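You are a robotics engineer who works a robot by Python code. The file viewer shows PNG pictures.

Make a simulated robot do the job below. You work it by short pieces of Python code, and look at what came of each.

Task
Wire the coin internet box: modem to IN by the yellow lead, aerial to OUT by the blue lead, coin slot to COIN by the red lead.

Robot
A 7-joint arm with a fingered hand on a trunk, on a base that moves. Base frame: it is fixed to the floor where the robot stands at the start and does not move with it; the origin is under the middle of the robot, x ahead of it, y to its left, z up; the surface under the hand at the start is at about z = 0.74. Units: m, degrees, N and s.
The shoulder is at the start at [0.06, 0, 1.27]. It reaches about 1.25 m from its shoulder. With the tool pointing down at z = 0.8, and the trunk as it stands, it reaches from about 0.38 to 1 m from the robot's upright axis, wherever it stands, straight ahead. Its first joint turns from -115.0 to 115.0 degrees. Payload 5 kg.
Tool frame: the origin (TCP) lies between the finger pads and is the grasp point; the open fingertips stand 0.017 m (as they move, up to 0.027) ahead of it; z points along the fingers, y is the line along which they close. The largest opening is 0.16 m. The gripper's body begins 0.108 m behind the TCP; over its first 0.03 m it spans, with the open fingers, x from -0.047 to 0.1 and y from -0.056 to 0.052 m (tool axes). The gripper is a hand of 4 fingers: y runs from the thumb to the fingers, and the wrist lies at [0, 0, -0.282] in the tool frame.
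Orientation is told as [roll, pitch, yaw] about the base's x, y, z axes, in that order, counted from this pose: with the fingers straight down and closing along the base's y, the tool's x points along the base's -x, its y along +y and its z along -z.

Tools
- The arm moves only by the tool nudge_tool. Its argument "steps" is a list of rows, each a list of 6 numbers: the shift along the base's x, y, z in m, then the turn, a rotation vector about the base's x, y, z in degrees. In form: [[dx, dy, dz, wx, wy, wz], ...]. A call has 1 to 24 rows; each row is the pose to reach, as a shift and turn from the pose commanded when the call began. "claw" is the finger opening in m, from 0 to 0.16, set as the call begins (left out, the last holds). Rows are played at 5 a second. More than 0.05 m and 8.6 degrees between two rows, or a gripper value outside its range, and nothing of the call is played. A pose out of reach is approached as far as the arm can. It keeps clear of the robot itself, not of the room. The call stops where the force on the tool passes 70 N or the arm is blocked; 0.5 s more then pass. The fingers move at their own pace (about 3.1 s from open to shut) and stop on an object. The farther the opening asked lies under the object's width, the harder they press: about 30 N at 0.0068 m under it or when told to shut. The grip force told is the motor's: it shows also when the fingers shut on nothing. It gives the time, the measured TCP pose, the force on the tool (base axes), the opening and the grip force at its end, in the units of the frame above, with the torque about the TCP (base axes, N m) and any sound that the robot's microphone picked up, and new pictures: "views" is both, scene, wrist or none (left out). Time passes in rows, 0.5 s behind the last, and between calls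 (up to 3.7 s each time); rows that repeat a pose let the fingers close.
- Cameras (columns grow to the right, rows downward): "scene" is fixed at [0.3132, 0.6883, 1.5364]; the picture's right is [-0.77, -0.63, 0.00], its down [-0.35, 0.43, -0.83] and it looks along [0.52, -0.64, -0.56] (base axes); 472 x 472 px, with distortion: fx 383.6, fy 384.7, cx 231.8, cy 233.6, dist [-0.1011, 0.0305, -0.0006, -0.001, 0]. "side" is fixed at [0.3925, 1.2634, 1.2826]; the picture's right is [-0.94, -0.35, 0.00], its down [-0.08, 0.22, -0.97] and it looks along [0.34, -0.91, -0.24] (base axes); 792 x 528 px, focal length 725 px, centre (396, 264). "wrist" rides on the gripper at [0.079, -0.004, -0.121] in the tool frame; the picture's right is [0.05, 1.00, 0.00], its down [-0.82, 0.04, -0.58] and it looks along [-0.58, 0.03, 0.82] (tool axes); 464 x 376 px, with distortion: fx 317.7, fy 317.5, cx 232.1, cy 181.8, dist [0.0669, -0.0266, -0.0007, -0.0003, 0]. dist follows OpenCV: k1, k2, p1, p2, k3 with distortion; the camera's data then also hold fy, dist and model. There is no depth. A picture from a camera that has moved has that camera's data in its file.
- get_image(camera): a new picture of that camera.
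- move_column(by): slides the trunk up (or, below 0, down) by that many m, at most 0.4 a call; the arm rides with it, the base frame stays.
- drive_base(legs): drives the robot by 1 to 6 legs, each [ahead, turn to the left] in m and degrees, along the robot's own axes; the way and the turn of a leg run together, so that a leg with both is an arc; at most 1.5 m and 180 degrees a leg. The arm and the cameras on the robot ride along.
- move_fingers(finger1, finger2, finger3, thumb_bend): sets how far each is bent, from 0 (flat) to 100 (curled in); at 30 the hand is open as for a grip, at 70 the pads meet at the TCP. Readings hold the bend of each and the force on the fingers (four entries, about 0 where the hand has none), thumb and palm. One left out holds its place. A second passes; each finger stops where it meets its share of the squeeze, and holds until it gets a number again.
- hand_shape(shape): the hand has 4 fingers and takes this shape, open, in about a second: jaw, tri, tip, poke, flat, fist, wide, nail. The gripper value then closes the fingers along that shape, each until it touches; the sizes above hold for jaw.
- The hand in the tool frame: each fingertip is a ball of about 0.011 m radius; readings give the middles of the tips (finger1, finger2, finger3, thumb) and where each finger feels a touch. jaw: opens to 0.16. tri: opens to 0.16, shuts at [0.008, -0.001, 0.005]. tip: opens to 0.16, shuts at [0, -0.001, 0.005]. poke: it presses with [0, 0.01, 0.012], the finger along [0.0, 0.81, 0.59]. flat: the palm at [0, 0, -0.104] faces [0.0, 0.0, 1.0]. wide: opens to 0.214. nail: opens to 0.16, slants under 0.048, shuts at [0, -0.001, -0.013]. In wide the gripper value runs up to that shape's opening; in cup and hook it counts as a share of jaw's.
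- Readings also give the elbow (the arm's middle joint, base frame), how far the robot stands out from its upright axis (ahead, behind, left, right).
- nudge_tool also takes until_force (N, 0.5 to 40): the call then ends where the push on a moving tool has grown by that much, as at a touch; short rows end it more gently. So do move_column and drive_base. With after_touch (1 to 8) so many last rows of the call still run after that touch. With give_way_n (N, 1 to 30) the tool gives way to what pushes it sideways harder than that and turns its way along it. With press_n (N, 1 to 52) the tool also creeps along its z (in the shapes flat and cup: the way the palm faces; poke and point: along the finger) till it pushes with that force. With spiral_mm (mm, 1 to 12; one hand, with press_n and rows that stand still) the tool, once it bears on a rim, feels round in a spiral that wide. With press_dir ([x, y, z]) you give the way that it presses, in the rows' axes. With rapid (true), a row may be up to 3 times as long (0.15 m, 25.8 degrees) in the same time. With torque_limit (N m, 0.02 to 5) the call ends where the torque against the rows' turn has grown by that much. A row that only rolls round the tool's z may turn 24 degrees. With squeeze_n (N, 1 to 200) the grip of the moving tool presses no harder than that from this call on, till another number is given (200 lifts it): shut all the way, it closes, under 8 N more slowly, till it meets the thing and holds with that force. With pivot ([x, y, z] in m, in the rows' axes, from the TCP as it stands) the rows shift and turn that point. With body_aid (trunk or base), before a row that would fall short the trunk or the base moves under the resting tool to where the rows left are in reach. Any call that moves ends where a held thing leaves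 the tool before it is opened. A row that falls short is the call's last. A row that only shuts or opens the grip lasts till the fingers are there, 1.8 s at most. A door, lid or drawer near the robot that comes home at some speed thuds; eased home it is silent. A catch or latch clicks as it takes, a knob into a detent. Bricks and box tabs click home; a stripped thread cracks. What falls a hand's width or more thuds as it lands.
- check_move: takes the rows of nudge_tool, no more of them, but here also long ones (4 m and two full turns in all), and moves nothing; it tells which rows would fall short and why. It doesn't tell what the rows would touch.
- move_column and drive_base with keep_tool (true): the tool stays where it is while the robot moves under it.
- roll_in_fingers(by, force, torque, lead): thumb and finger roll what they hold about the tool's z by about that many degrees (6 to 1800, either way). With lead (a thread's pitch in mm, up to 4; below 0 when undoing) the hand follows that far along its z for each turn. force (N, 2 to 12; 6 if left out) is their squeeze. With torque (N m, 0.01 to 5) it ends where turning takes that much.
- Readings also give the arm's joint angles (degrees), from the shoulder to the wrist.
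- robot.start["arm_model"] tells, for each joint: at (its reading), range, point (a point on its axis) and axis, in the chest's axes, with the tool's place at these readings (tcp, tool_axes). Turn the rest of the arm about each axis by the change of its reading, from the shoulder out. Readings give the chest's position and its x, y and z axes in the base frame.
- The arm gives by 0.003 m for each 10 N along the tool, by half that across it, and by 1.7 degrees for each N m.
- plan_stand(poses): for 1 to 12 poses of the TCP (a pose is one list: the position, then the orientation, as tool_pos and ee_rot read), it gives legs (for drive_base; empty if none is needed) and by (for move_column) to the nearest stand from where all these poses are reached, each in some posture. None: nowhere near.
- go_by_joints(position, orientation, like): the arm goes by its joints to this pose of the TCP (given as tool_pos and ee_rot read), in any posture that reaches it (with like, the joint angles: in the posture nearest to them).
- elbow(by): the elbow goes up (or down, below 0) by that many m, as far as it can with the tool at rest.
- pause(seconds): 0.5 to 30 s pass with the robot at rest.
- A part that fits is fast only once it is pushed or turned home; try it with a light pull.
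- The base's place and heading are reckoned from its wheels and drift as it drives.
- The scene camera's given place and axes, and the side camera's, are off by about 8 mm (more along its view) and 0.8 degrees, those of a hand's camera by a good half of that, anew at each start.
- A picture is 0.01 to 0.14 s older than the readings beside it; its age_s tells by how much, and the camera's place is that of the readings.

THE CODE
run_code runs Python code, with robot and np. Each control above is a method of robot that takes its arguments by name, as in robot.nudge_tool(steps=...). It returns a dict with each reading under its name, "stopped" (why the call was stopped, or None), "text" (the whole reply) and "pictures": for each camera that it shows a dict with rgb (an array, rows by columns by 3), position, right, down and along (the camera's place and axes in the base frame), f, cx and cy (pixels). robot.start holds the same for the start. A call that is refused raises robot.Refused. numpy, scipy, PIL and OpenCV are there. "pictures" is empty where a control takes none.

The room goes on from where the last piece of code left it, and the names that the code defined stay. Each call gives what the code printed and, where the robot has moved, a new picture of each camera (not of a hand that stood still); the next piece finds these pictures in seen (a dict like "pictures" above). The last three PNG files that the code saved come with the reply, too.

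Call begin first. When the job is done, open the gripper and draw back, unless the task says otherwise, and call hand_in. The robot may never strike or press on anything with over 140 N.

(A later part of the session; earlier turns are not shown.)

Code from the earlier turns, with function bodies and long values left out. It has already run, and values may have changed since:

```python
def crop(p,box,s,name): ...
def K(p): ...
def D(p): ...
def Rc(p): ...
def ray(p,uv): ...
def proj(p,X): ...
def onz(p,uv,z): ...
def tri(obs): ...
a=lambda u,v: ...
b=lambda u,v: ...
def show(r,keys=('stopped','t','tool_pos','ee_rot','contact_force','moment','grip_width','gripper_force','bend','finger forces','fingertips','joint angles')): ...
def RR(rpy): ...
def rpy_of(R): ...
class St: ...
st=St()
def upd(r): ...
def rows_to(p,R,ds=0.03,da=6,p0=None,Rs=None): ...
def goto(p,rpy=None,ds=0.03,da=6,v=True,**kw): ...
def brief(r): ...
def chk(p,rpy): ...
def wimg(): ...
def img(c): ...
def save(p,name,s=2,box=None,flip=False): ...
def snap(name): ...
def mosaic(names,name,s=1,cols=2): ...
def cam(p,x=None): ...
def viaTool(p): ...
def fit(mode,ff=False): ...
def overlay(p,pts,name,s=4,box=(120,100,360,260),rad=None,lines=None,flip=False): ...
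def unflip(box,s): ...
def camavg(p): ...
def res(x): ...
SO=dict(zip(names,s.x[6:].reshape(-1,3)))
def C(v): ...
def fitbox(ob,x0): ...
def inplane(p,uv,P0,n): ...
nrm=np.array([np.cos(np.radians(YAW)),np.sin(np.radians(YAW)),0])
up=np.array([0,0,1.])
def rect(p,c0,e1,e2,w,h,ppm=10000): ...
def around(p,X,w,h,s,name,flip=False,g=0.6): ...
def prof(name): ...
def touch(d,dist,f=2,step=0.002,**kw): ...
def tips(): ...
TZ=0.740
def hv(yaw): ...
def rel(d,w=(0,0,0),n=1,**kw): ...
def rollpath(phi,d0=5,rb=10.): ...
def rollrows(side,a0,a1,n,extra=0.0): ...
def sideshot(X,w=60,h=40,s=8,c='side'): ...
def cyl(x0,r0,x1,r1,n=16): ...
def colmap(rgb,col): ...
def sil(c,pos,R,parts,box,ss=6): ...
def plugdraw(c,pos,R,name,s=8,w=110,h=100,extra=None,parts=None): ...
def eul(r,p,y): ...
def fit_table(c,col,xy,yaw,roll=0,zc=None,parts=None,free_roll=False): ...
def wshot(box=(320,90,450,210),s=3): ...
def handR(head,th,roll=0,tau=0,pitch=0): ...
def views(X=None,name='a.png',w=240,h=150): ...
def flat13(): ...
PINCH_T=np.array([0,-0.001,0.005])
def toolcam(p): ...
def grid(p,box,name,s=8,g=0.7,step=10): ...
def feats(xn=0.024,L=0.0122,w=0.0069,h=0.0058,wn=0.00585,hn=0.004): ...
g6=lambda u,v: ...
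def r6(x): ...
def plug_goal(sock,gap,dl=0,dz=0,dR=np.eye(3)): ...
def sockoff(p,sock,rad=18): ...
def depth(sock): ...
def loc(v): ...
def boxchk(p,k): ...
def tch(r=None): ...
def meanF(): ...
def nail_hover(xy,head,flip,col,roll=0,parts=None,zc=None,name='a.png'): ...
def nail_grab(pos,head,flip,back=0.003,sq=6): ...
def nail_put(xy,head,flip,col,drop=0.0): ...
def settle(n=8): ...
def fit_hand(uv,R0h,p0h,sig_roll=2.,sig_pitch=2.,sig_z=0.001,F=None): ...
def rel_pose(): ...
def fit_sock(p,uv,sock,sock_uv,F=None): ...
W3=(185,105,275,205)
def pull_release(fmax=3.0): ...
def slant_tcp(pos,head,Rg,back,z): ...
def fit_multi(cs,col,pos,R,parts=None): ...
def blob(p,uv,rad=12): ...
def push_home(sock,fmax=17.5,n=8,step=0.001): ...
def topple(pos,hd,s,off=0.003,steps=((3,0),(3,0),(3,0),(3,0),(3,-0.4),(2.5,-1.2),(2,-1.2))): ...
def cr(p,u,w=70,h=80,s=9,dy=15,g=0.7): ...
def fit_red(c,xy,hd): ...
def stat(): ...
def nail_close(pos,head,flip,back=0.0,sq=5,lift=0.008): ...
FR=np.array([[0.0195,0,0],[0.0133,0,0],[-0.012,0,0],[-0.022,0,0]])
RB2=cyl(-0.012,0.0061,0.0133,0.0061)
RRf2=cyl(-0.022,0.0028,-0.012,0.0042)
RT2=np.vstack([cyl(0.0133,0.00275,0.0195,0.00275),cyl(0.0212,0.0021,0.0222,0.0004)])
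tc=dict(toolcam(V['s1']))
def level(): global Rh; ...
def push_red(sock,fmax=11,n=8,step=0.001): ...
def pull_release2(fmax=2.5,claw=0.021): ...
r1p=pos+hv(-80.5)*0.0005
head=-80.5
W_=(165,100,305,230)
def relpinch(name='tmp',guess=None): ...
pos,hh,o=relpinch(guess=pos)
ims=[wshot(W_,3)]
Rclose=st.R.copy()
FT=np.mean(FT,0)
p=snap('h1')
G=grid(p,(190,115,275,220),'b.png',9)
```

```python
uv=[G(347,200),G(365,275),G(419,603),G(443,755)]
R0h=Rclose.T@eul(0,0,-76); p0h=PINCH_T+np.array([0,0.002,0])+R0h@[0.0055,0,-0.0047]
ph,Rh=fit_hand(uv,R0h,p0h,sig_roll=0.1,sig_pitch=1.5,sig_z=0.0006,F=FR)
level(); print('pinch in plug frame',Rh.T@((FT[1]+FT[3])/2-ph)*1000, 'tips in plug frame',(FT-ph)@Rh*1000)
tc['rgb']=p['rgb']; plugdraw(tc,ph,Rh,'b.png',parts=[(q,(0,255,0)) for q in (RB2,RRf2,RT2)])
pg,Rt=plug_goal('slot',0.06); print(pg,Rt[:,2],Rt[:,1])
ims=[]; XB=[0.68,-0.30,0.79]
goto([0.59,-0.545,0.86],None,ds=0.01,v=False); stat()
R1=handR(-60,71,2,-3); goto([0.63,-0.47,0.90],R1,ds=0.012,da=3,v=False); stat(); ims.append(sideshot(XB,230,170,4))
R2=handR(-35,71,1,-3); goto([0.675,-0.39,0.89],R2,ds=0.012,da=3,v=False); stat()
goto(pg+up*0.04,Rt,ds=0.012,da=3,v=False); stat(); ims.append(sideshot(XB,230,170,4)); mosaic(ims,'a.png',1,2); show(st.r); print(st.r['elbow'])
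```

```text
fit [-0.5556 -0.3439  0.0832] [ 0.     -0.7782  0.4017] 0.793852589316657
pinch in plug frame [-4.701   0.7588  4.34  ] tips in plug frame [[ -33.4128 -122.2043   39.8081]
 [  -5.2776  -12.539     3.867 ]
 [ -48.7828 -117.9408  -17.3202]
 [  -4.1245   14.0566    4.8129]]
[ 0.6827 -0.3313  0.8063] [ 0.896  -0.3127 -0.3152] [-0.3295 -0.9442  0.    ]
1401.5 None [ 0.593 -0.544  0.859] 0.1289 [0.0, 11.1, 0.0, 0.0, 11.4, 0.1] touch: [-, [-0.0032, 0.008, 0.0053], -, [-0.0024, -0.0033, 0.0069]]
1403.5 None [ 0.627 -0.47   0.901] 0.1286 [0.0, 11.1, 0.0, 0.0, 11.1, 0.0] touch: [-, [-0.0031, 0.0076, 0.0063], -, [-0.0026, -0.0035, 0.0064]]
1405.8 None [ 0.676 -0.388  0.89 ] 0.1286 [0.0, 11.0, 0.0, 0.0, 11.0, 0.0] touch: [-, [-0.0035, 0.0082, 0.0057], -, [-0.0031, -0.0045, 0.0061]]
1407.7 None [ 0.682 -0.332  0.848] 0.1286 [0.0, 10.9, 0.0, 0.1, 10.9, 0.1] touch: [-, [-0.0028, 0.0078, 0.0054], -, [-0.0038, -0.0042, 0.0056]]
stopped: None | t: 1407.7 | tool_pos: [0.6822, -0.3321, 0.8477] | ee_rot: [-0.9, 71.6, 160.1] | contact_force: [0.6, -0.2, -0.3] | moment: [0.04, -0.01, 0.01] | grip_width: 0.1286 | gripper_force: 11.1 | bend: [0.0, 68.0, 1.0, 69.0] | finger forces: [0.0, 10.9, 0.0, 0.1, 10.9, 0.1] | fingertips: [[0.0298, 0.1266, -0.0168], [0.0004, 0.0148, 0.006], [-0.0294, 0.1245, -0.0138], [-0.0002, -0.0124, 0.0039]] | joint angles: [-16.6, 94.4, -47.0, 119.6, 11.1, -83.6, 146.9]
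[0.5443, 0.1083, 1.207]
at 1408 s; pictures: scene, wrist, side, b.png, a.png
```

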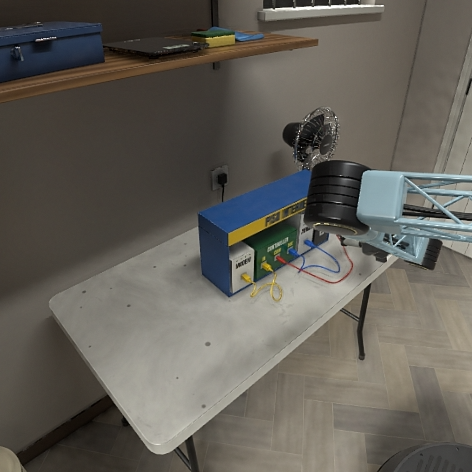

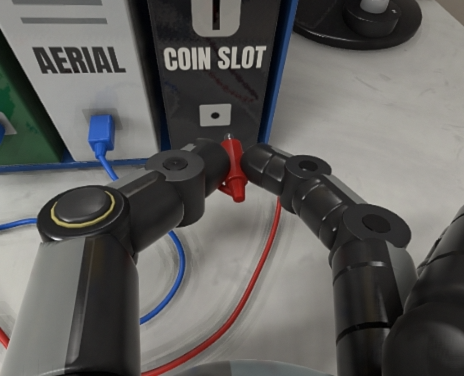

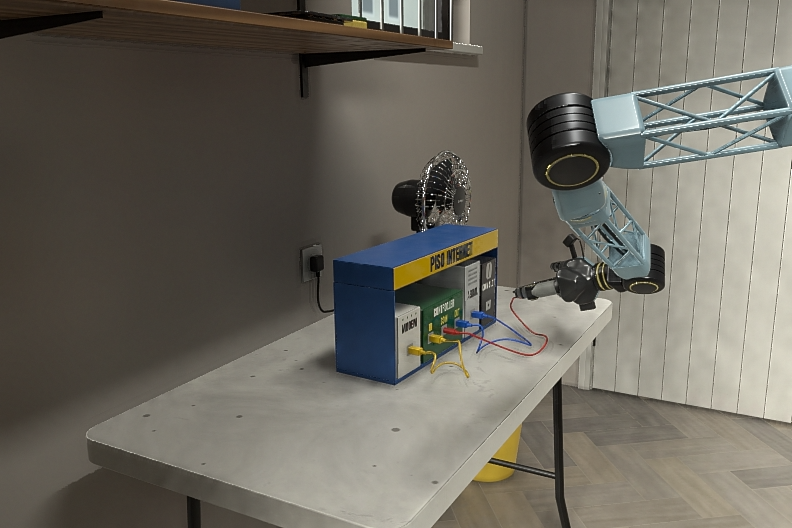

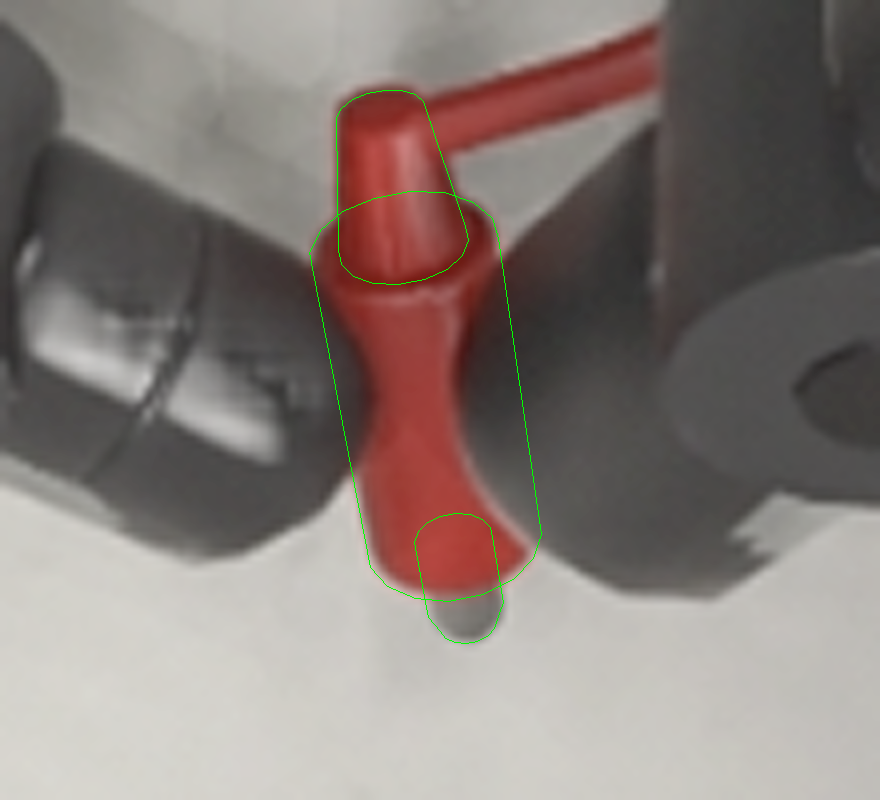

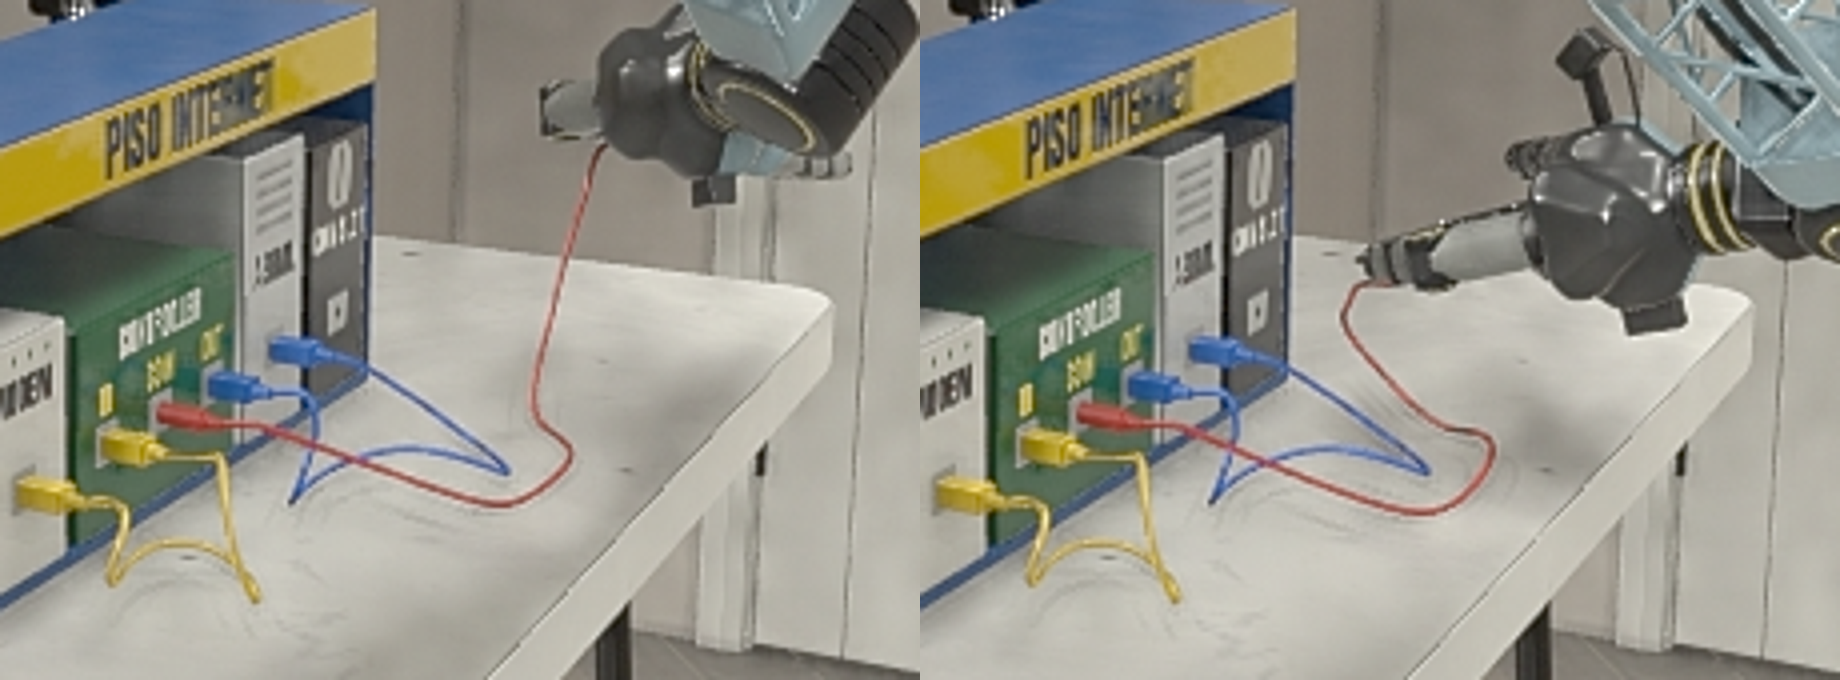

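```python
import inspect
stat()
print(SO)
p=snap('s0')
```

```text
1407.7 None [ 0.682 -0.332  0.848] 0.1286 [0.0, 10.9, 0.0, 0.1, 10.9, 0.1] touch: [-, [-0.0028, 0.0078, 0.0054], -, [-0.0038, -0.0042, 0.0056]]
{'modem': array([ 0.8434, -0.0013,  0.7988]), 'in': array([ 0.8267, -0.0813,  0.799 ]), 'coin': array([ 0.8153, -0.1384,  0.7991]), 'out': array([ 0.8042, -0.1954,  0.7991]), 'aerial': array([ 0.7888, -0.2689,  0.7995]), 'slot': array([ 0.7721, -0.3515,  0.8   ])}
at 1409 s; pictures: scene, wrist, side
```

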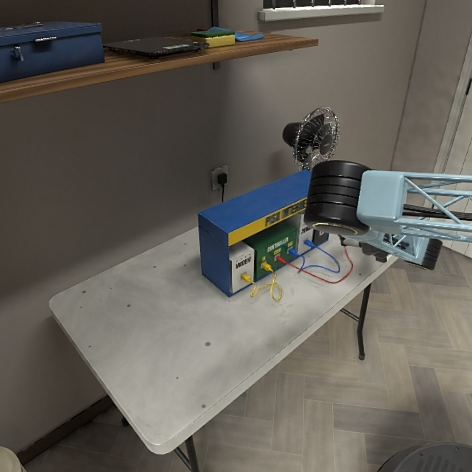

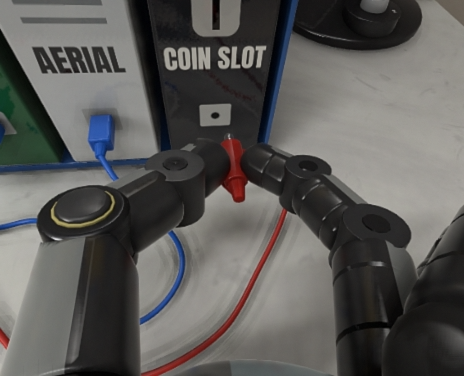

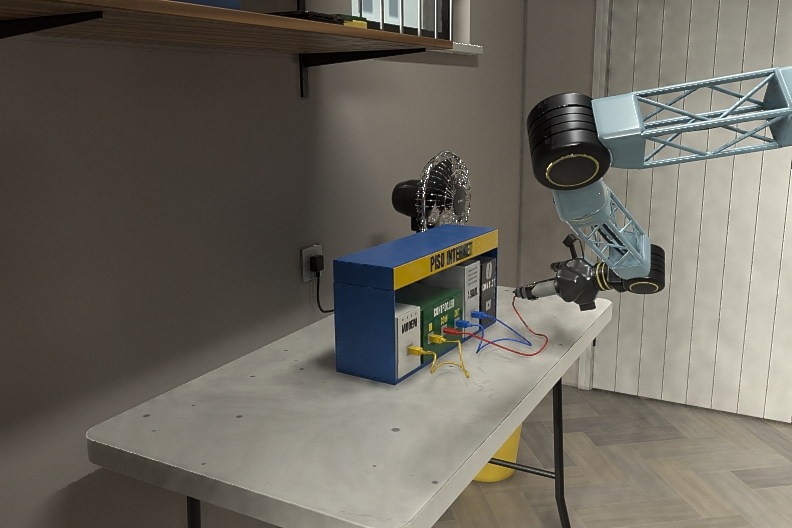

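```python
print(st.r['text'])
pg,Rt=plug_goal('slot',0.03,dz=0.001); goto(pg,Rt,ds=0.005,until_force=4)
print(meanF()); stat()
p=snap('i0')
try:
    d=sockoff(p,'slot',12)
except Exception as e: print('blob',e)
print(depth('slot'))
mosaic([wshot(W3,4)],'a.png',1,1)
```

```text
t: 1408.8
tool_pos: [0.6824, -0.3321, 0.8473]
ee_rot: [-1.0, 71.6, 160.1]
contact_force: [0.4, 0.4, -1.0]
mean force: [0.18, -0.13, -0.44]
moment: [-0.02, 0.0, 0.0]
grip_width: 0.1286
gripper_force: 10.6
shape: fingers
bend: [0.0, 68.0, 1.0, 69.0]
finger forces: [0.1, 10.9, 0.0, 0.0, 10.8, 0.0]
fingertips: [[0.0298, 0.1266, -0.0168], [0.0004, 0.0148, 0.006], [-0.0294, 0.1245, -0.0138], [-0.0002, -0.0124, 0.0039]]
touch: [-, [-0.0032, 0.0083, 0.006], -, [-0.0044, -0.0043, 0.0065]]
joint angles: [-16.6, 94.5, -47.0, 119.5, 11.1, -83.7, 147.0]
elbow: [0.5434, 0.1097, 1.2088]
trunk travel left (down, up): [-0.633, 0.357]
robot x, y, heading: [-0.0021, -0.0025, -0.0]
stands out: [0.711, 0.31, 0.35, 0.465]
chest position: [-0.0002, 0.0003, 1.2762]
chest axes: [[1.0, 0.0, -0.0001], [0.0, 1.0, -0.0001], [0.0001, 0.0001, 1.0]]
stopped: None | t: 1411.7 | tool_pos: [0.7112, -0.3372, 0.8065] | ee_rot: [1.0, 71.7, 161.6] | contact_force: [1.1, -0.5, -0.1] | grip_width: 0.1285 | gripper_force: 10.1 | joint angles: [-15.7, 97.2, -45.8, 112.5, 13.4, -79.0, 145.0] | elbow: [0.5421, 0.1024, 1.1847]
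[ 0.55 -0.14  0.04]
1412.3 None [ 0.712 -0.337  0.807] 0.1285 [0.1, 10.7, 0.1, 0.1, 10.8, 0.1] touch: [-, [-0.0029, 0.0076, 0.0058], -, [-0.0041, -0.0045, 0.0053]]
uv [220.1737 100.799 ] pred [219.9934 101.1592] area 68.83333333333333 to go: gap,left,up (mm) [29.1651  1.142  -1.0091] plug rpy [-0.3709  0.0472  0.004 ]
[-30.4   0.3   0.7]
at 1413 s; pictures: scene, wrist, side, a.png
```

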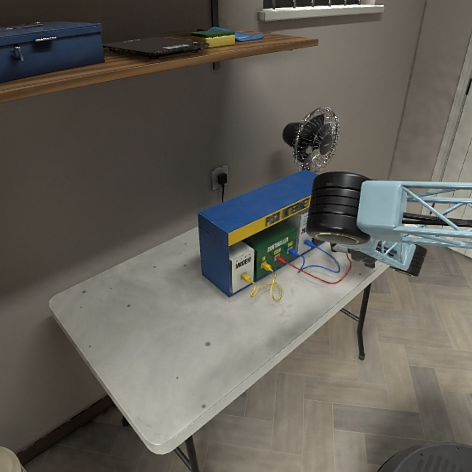

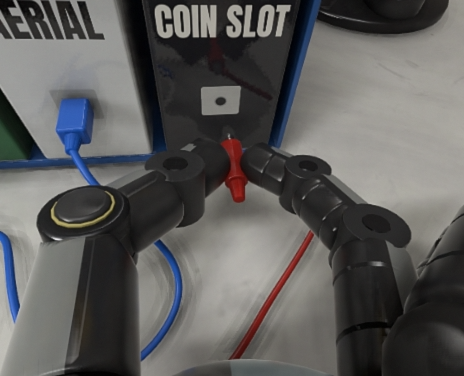

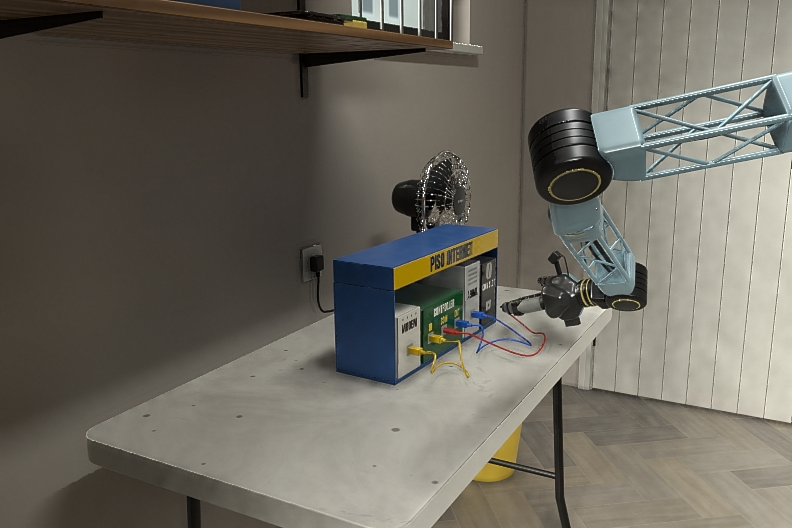

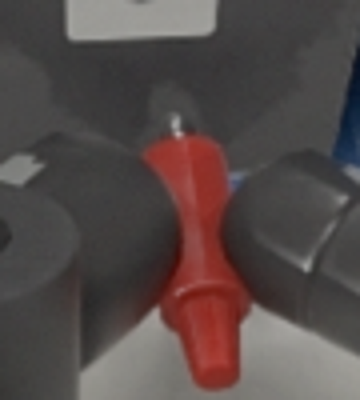

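```python
pg,Rt=plug_goal('slot',0.014,dz=0.0005,dl=0.0005); goto(pg,Rt,ds=0.004,until_force=4)
print(meanF()); stat()
p=snap('i1')
try:
    d=sockoff(p,'slot',10)
except Exception as e: print('blob',e)
print(depth('slot'))
mosaic([wshot((190,85,280,205),6)],'a.png',1,1) if False else None
from PIL import Image
Image.fromarray(p['rgb'][70:220,160:310]).resize((900,900),Image.BICUBIC).save('a.png')
```

```text
stopped: None | t: 1414.1 | tool_pos: [0.728, -0.3412, 0.807] | ee_rot: [0.8, 71.6, 161.6] | contact_force: [0.5, -0.5, -0.7] | grip_width: 0.1285 | gripper_force: 10.7 | joint angles: [-15.3, 96.7, -46.0, 110.7, 12.7, -77.3, 144.4] | elbow: [0.5429, 0.1006, 1.1877]
[ 0.2  -0.15  0.  ]
1414.7 None [ 0.728 -0.341  0.807] 0.1285 [0.0, 10.8, 0.1, 0.1, 10.8, 0.0] touch: [-, [-0.0029, 0.0077, 0.006], -, [-0.004, -0.0033, 0.0057]]
uv [224.3723 116.8653] pred [223.6542 117.6202] area 70.88888888888889 to go: gap,left,up (mm) [13.9787  0.3155 -0.3245] plug rpy [-0.2923  0.0518 -0.0335]
[-14.   -0.9   0.8]
at 1415 s; pictures: scene, wrist, side, a.png
```

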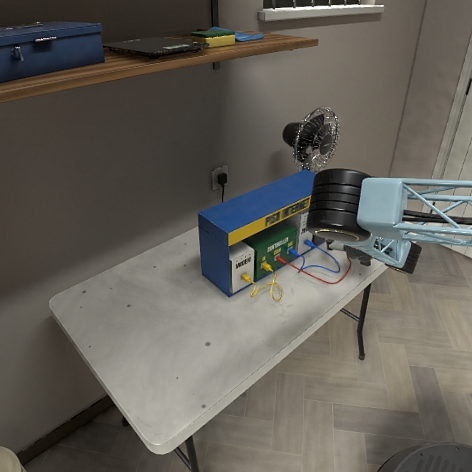

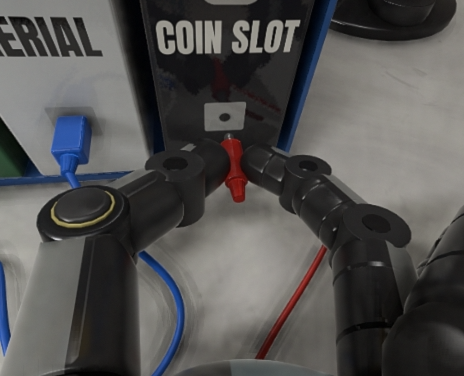

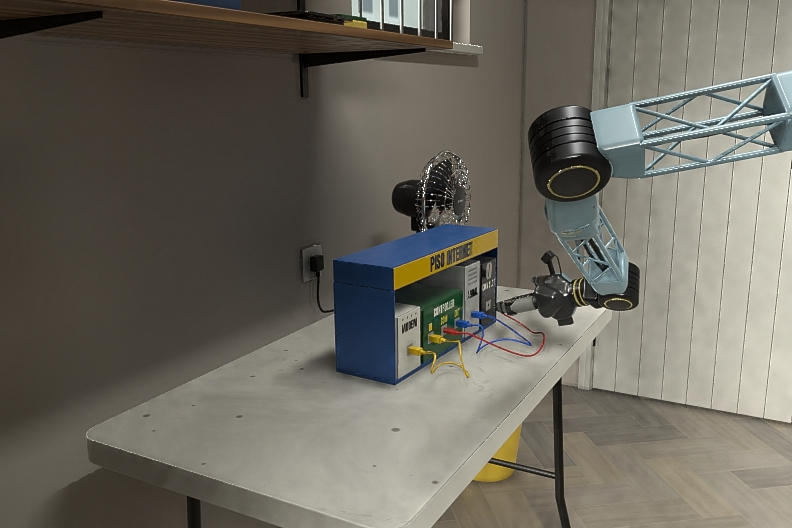

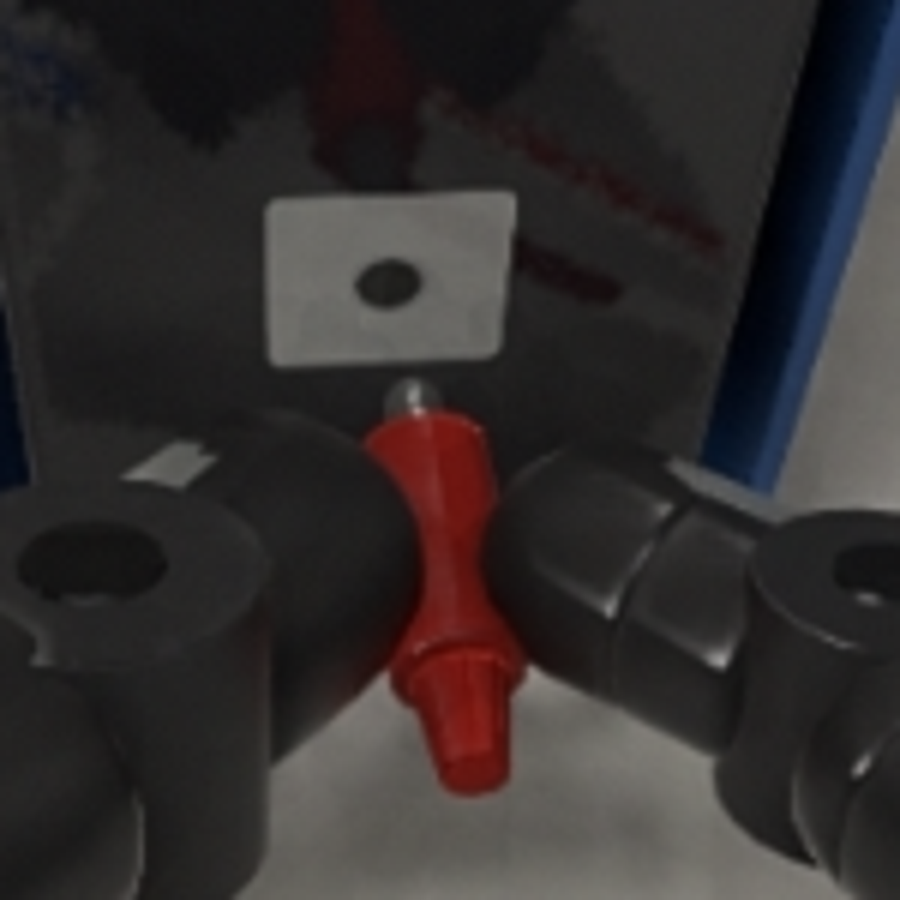

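```python
rel(d-nrm*0.003-up*0.0007,n=4,until_force=3); print(depth('slot'),meanF())
ims=[wshot(W3,4)]
r=touch(nrm,0.010,3,0.0007); print(r['stopped'],depth('slot'),meanF(),tch()); ims.append(wshot(W3,4))
mosaic(ims,'a.png',1,2)
```

```text
[-2.2 -1.7 -1.9] [-0.12 -0.42 -0.17]
stopped in row 6: the force on the tool changed by as much as was asked; the commanded pose now lies on the row's line, as far along as the tool got [-0.1 -1.3 -0.7] [ 0.2  -0.46 -0.17] ['mean force: [0.11, -0.49, -0.17]']
at 1420 s; pictures: scene, wrist, side, a.png
```

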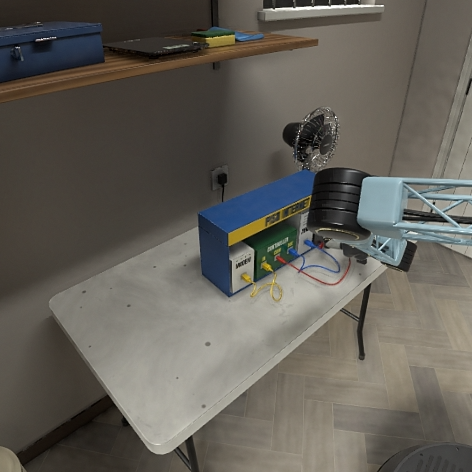

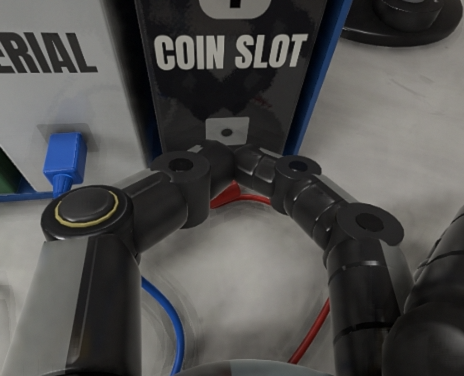

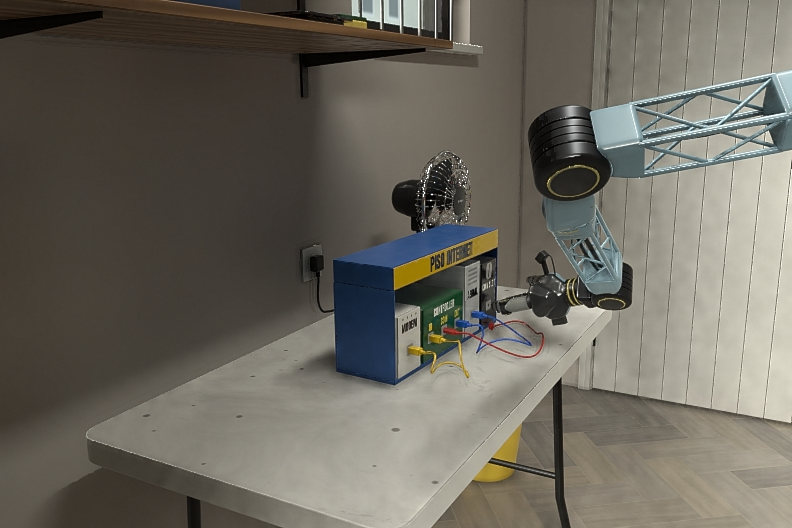

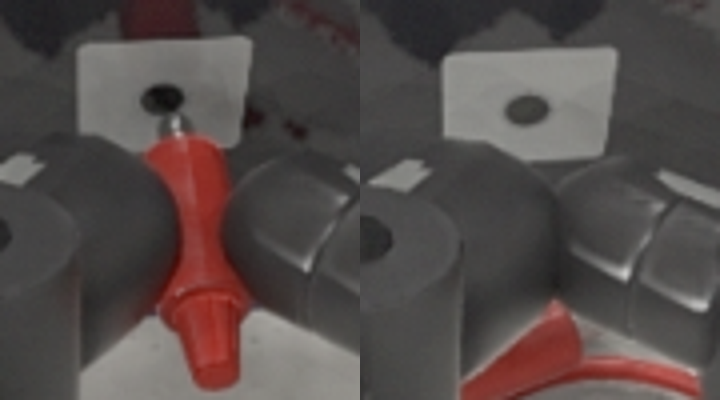

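```python
print(st.r['text'])
p=snap('d0')
Image.fromarray(p['rgb'][110:260,160:340]).resize((1080,900),Image.BICUBIC).save('a.png')
s=robot.get_image(camera='side')['pictures']['side']
Image.fromarray(s['rgb'][270:380,430:600]).resize((1190,770),Image.BICUBIC).save('b.png')
```

```text
t: 1419.5
tool_pos: [0.741, -0.3443, 0.8056]
ee_rot: [0.8, 71.6, 161.6]
contact_force: [-0.6, 0.0, -0.7]
mean force: [0.11, -0.49, -0.17]
moment: [-0.02, 0.03, -0.01]
grip_width: 0.1252
gripper_force: 0.0
shape: fingers
bend: [0.0, 71.0, 1.0, 71.0]
finger forces: [0.0, 0.1, 0.1, 0.1, 0.0, 0.0]
fingertips: [[0.0298, 0.1266, -0.0168], [-0.0002, 0.008, 0.0042], [-0.0294, 0.1245, -0.0138], [-0.0002, -0.0101, 0.0027]]
joint angles: [-15.0, 96.6, -46.4, 108.9, 12.4, -75.7, 144.3]
elbow: [0.544, 0.0999, 1.1921]
trunk travel left (down, up): [-0.632, 0.358]
robot x, y, heading: [-0.0021, -0.0025, -0.0]
stands out: [0.767, 0.31, 0.35, 0.476]
chest position: [-0.0001, 0.0003, 1.2766]
chest axes: [[1.0, 0.0, -0.0001], [0.0, 1.0, 0.0], [0.0001, 0.0, 1.0]]
at 1420 s; pictures: scene, wrist, side, a.png, b.png
```

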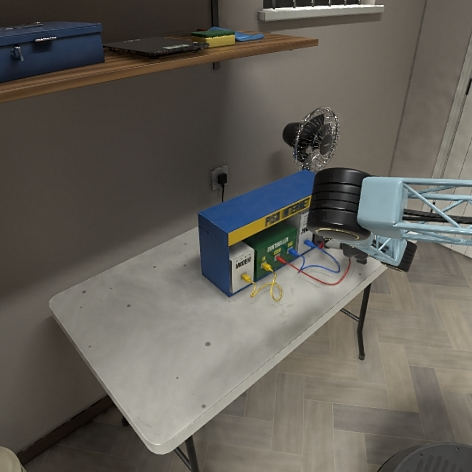

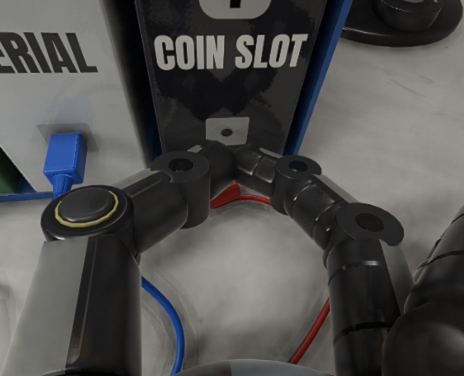

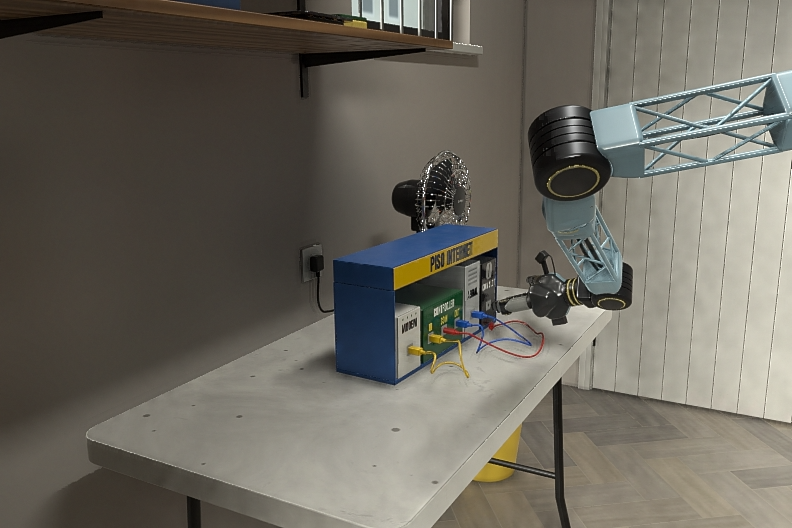

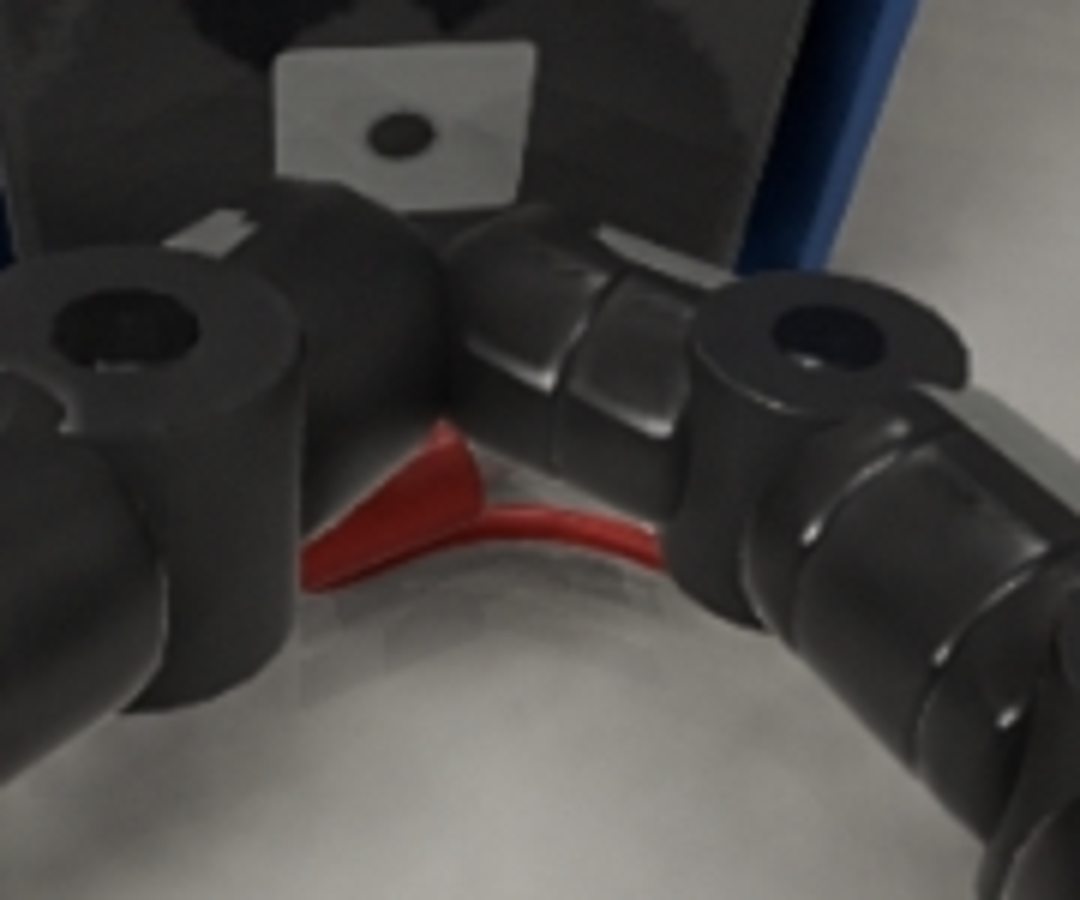

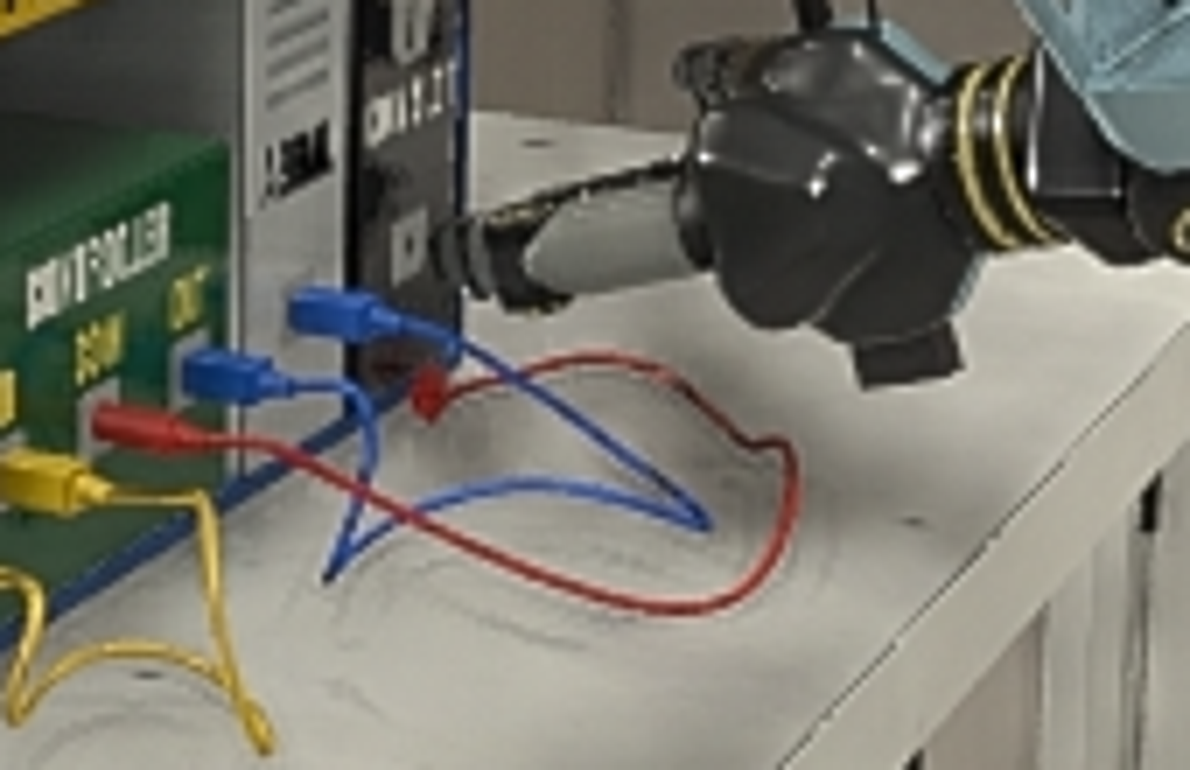

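```python
rel(-nrm*0.03+up*0.01,n=3); 
upd(robot.nudge_tool(steps=[[0]*6]*4,claw=0.10))
rel(-nrm*0.03+up*0.03,n=3); stat()
p=snap('d1')
Image.fromarray(p['rgb'][110:290,130:340]).resize((1050,900),Image.BICUBIC).save('a.png')
import types
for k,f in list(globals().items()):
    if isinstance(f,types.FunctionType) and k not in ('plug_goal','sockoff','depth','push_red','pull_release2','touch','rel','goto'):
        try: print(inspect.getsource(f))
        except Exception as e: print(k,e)
```

```text
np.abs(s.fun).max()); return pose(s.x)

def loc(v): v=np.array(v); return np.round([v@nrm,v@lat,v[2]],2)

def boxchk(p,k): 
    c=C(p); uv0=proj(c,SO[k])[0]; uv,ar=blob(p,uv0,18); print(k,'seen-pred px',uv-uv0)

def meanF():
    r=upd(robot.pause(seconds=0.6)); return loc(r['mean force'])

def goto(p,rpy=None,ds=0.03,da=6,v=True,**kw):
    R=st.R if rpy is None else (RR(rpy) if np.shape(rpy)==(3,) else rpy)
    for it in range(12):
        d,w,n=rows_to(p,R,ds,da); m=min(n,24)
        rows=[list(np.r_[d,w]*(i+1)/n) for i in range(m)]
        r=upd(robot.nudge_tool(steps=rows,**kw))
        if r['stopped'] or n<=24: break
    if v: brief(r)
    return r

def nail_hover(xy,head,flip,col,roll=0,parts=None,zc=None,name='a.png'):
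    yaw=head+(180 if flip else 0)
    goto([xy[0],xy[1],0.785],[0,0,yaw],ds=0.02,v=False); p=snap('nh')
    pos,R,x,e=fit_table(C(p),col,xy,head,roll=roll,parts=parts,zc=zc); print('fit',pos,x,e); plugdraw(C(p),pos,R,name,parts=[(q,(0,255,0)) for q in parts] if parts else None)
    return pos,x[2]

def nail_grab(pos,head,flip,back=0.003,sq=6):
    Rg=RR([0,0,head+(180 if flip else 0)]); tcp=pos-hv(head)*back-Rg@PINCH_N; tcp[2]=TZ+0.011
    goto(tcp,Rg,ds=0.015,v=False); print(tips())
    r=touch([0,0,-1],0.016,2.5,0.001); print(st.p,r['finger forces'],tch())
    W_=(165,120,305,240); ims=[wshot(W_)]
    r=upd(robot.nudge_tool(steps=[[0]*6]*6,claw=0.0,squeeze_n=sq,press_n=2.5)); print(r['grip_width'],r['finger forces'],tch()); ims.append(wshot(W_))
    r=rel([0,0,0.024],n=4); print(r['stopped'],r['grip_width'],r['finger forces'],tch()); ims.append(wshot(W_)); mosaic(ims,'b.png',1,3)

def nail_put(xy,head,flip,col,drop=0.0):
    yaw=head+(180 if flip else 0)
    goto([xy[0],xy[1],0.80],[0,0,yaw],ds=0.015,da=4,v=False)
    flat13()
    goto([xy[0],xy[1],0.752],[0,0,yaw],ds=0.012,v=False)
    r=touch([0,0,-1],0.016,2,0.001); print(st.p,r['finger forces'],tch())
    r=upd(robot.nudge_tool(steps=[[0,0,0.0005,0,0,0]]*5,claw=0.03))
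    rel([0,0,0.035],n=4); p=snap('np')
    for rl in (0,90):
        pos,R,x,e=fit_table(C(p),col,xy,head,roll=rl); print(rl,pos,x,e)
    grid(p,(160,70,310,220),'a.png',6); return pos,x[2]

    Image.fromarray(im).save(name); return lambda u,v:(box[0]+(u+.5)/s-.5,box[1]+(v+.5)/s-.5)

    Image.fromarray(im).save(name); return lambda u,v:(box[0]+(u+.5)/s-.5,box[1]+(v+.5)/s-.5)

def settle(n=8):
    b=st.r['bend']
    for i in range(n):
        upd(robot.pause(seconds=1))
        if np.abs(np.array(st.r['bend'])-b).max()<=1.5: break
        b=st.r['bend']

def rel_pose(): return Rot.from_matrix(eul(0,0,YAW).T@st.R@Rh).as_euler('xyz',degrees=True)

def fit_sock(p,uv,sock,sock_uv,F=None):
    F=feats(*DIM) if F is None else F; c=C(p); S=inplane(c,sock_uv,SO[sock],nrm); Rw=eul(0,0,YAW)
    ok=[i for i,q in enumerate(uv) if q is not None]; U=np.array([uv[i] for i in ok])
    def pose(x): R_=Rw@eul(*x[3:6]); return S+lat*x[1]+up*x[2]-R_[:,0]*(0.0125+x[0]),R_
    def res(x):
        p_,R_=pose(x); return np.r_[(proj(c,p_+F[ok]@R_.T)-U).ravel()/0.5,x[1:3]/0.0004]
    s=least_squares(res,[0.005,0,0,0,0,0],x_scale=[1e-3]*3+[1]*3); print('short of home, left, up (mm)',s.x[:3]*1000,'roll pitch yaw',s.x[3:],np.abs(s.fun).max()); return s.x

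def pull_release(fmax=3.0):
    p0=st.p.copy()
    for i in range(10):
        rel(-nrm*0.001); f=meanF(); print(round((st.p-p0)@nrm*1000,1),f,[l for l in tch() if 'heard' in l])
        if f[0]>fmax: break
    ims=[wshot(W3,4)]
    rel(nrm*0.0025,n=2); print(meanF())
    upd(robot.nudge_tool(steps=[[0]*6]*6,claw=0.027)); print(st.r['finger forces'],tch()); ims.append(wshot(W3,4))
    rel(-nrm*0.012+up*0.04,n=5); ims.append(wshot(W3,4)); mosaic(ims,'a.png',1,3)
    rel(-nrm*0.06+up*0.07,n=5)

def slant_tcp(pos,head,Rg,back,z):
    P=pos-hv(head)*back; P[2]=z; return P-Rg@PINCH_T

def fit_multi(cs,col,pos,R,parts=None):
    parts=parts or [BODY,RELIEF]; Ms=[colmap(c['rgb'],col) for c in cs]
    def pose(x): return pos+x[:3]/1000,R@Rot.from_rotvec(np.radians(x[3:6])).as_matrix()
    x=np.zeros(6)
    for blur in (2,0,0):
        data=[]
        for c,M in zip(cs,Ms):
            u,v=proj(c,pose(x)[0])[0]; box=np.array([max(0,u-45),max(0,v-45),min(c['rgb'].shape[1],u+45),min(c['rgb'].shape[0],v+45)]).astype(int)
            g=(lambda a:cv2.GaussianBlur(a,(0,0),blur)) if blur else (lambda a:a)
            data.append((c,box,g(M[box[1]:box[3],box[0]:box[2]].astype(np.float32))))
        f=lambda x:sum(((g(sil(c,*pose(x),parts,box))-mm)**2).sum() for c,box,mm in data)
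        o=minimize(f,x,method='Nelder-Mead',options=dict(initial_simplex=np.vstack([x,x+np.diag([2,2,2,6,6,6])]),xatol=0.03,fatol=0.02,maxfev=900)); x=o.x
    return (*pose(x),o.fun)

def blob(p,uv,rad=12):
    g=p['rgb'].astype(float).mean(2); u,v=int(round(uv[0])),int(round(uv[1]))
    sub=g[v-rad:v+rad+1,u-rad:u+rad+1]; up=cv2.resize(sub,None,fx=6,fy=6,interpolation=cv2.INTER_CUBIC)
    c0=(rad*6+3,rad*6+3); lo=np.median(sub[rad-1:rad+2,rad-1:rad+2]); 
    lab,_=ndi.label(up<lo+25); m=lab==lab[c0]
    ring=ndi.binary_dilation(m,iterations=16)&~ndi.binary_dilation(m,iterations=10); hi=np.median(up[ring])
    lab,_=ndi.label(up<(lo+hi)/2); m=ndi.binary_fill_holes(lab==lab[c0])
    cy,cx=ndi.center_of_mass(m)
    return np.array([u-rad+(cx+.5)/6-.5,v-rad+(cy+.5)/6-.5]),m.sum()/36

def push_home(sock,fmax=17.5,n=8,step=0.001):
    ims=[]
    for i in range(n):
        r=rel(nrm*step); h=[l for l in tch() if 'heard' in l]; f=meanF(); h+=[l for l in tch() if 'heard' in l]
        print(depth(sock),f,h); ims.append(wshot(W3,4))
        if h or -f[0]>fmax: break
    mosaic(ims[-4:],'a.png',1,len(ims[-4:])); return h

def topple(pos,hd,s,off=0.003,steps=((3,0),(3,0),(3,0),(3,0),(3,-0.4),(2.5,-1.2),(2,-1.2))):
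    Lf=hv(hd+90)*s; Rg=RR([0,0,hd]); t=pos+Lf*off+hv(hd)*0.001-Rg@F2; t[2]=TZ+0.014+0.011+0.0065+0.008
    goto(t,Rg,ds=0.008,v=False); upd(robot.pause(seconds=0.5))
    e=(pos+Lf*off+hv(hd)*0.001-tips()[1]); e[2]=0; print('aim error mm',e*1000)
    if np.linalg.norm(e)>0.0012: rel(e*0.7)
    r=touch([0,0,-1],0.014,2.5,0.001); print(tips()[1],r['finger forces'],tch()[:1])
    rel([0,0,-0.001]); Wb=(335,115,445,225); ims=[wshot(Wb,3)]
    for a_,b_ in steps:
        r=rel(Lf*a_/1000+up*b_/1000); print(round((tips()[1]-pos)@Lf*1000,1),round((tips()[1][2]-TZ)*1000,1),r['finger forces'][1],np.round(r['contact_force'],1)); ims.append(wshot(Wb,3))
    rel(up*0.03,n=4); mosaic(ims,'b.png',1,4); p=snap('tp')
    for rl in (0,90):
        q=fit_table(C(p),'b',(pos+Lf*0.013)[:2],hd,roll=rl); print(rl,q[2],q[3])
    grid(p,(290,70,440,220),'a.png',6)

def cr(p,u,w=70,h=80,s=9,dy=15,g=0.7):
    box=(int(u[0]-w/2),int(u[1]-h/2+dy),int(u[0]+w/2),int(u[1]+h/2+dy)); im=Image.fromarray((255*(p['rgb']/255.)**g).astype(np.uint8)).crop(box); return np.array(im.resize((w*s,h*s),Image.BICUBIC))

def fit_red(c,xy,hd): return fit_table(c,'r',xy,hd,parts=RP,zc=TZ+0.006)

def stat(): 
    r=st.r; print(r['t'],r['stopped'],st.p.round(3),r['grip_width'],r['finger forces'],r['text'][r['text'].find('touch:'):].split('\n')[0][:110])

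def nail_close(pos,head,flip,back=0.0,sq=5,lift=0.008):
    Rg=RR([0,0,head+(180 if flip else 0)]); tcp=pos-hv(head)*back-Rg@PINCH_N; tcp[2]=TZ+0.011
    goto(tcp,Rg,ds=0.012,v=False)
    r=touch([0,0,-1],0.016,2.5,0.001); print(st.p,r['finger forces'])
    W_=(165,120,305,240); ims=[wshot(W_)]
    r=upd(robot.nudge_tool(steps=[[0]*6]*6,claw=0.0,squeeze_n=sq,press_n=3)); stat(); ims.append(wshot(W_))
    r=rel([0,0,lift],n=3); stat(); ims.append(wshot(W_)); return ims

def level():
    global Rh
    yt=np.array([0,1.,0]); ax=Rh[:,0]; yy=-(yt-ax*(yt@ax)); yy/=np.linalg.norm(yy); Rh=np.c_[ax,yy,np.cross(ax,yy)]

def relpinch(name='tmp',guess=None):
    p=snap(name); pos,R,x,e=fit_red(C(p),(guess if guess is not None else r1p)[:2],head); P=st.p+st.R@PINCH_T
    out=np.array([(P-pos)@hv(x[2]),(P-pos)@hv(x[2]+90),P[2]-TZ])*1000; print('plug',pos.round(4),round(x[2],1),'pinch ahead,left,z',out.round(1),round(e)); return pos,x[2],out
at 1425 s; pictures: scene, wrist, side, a.png
```

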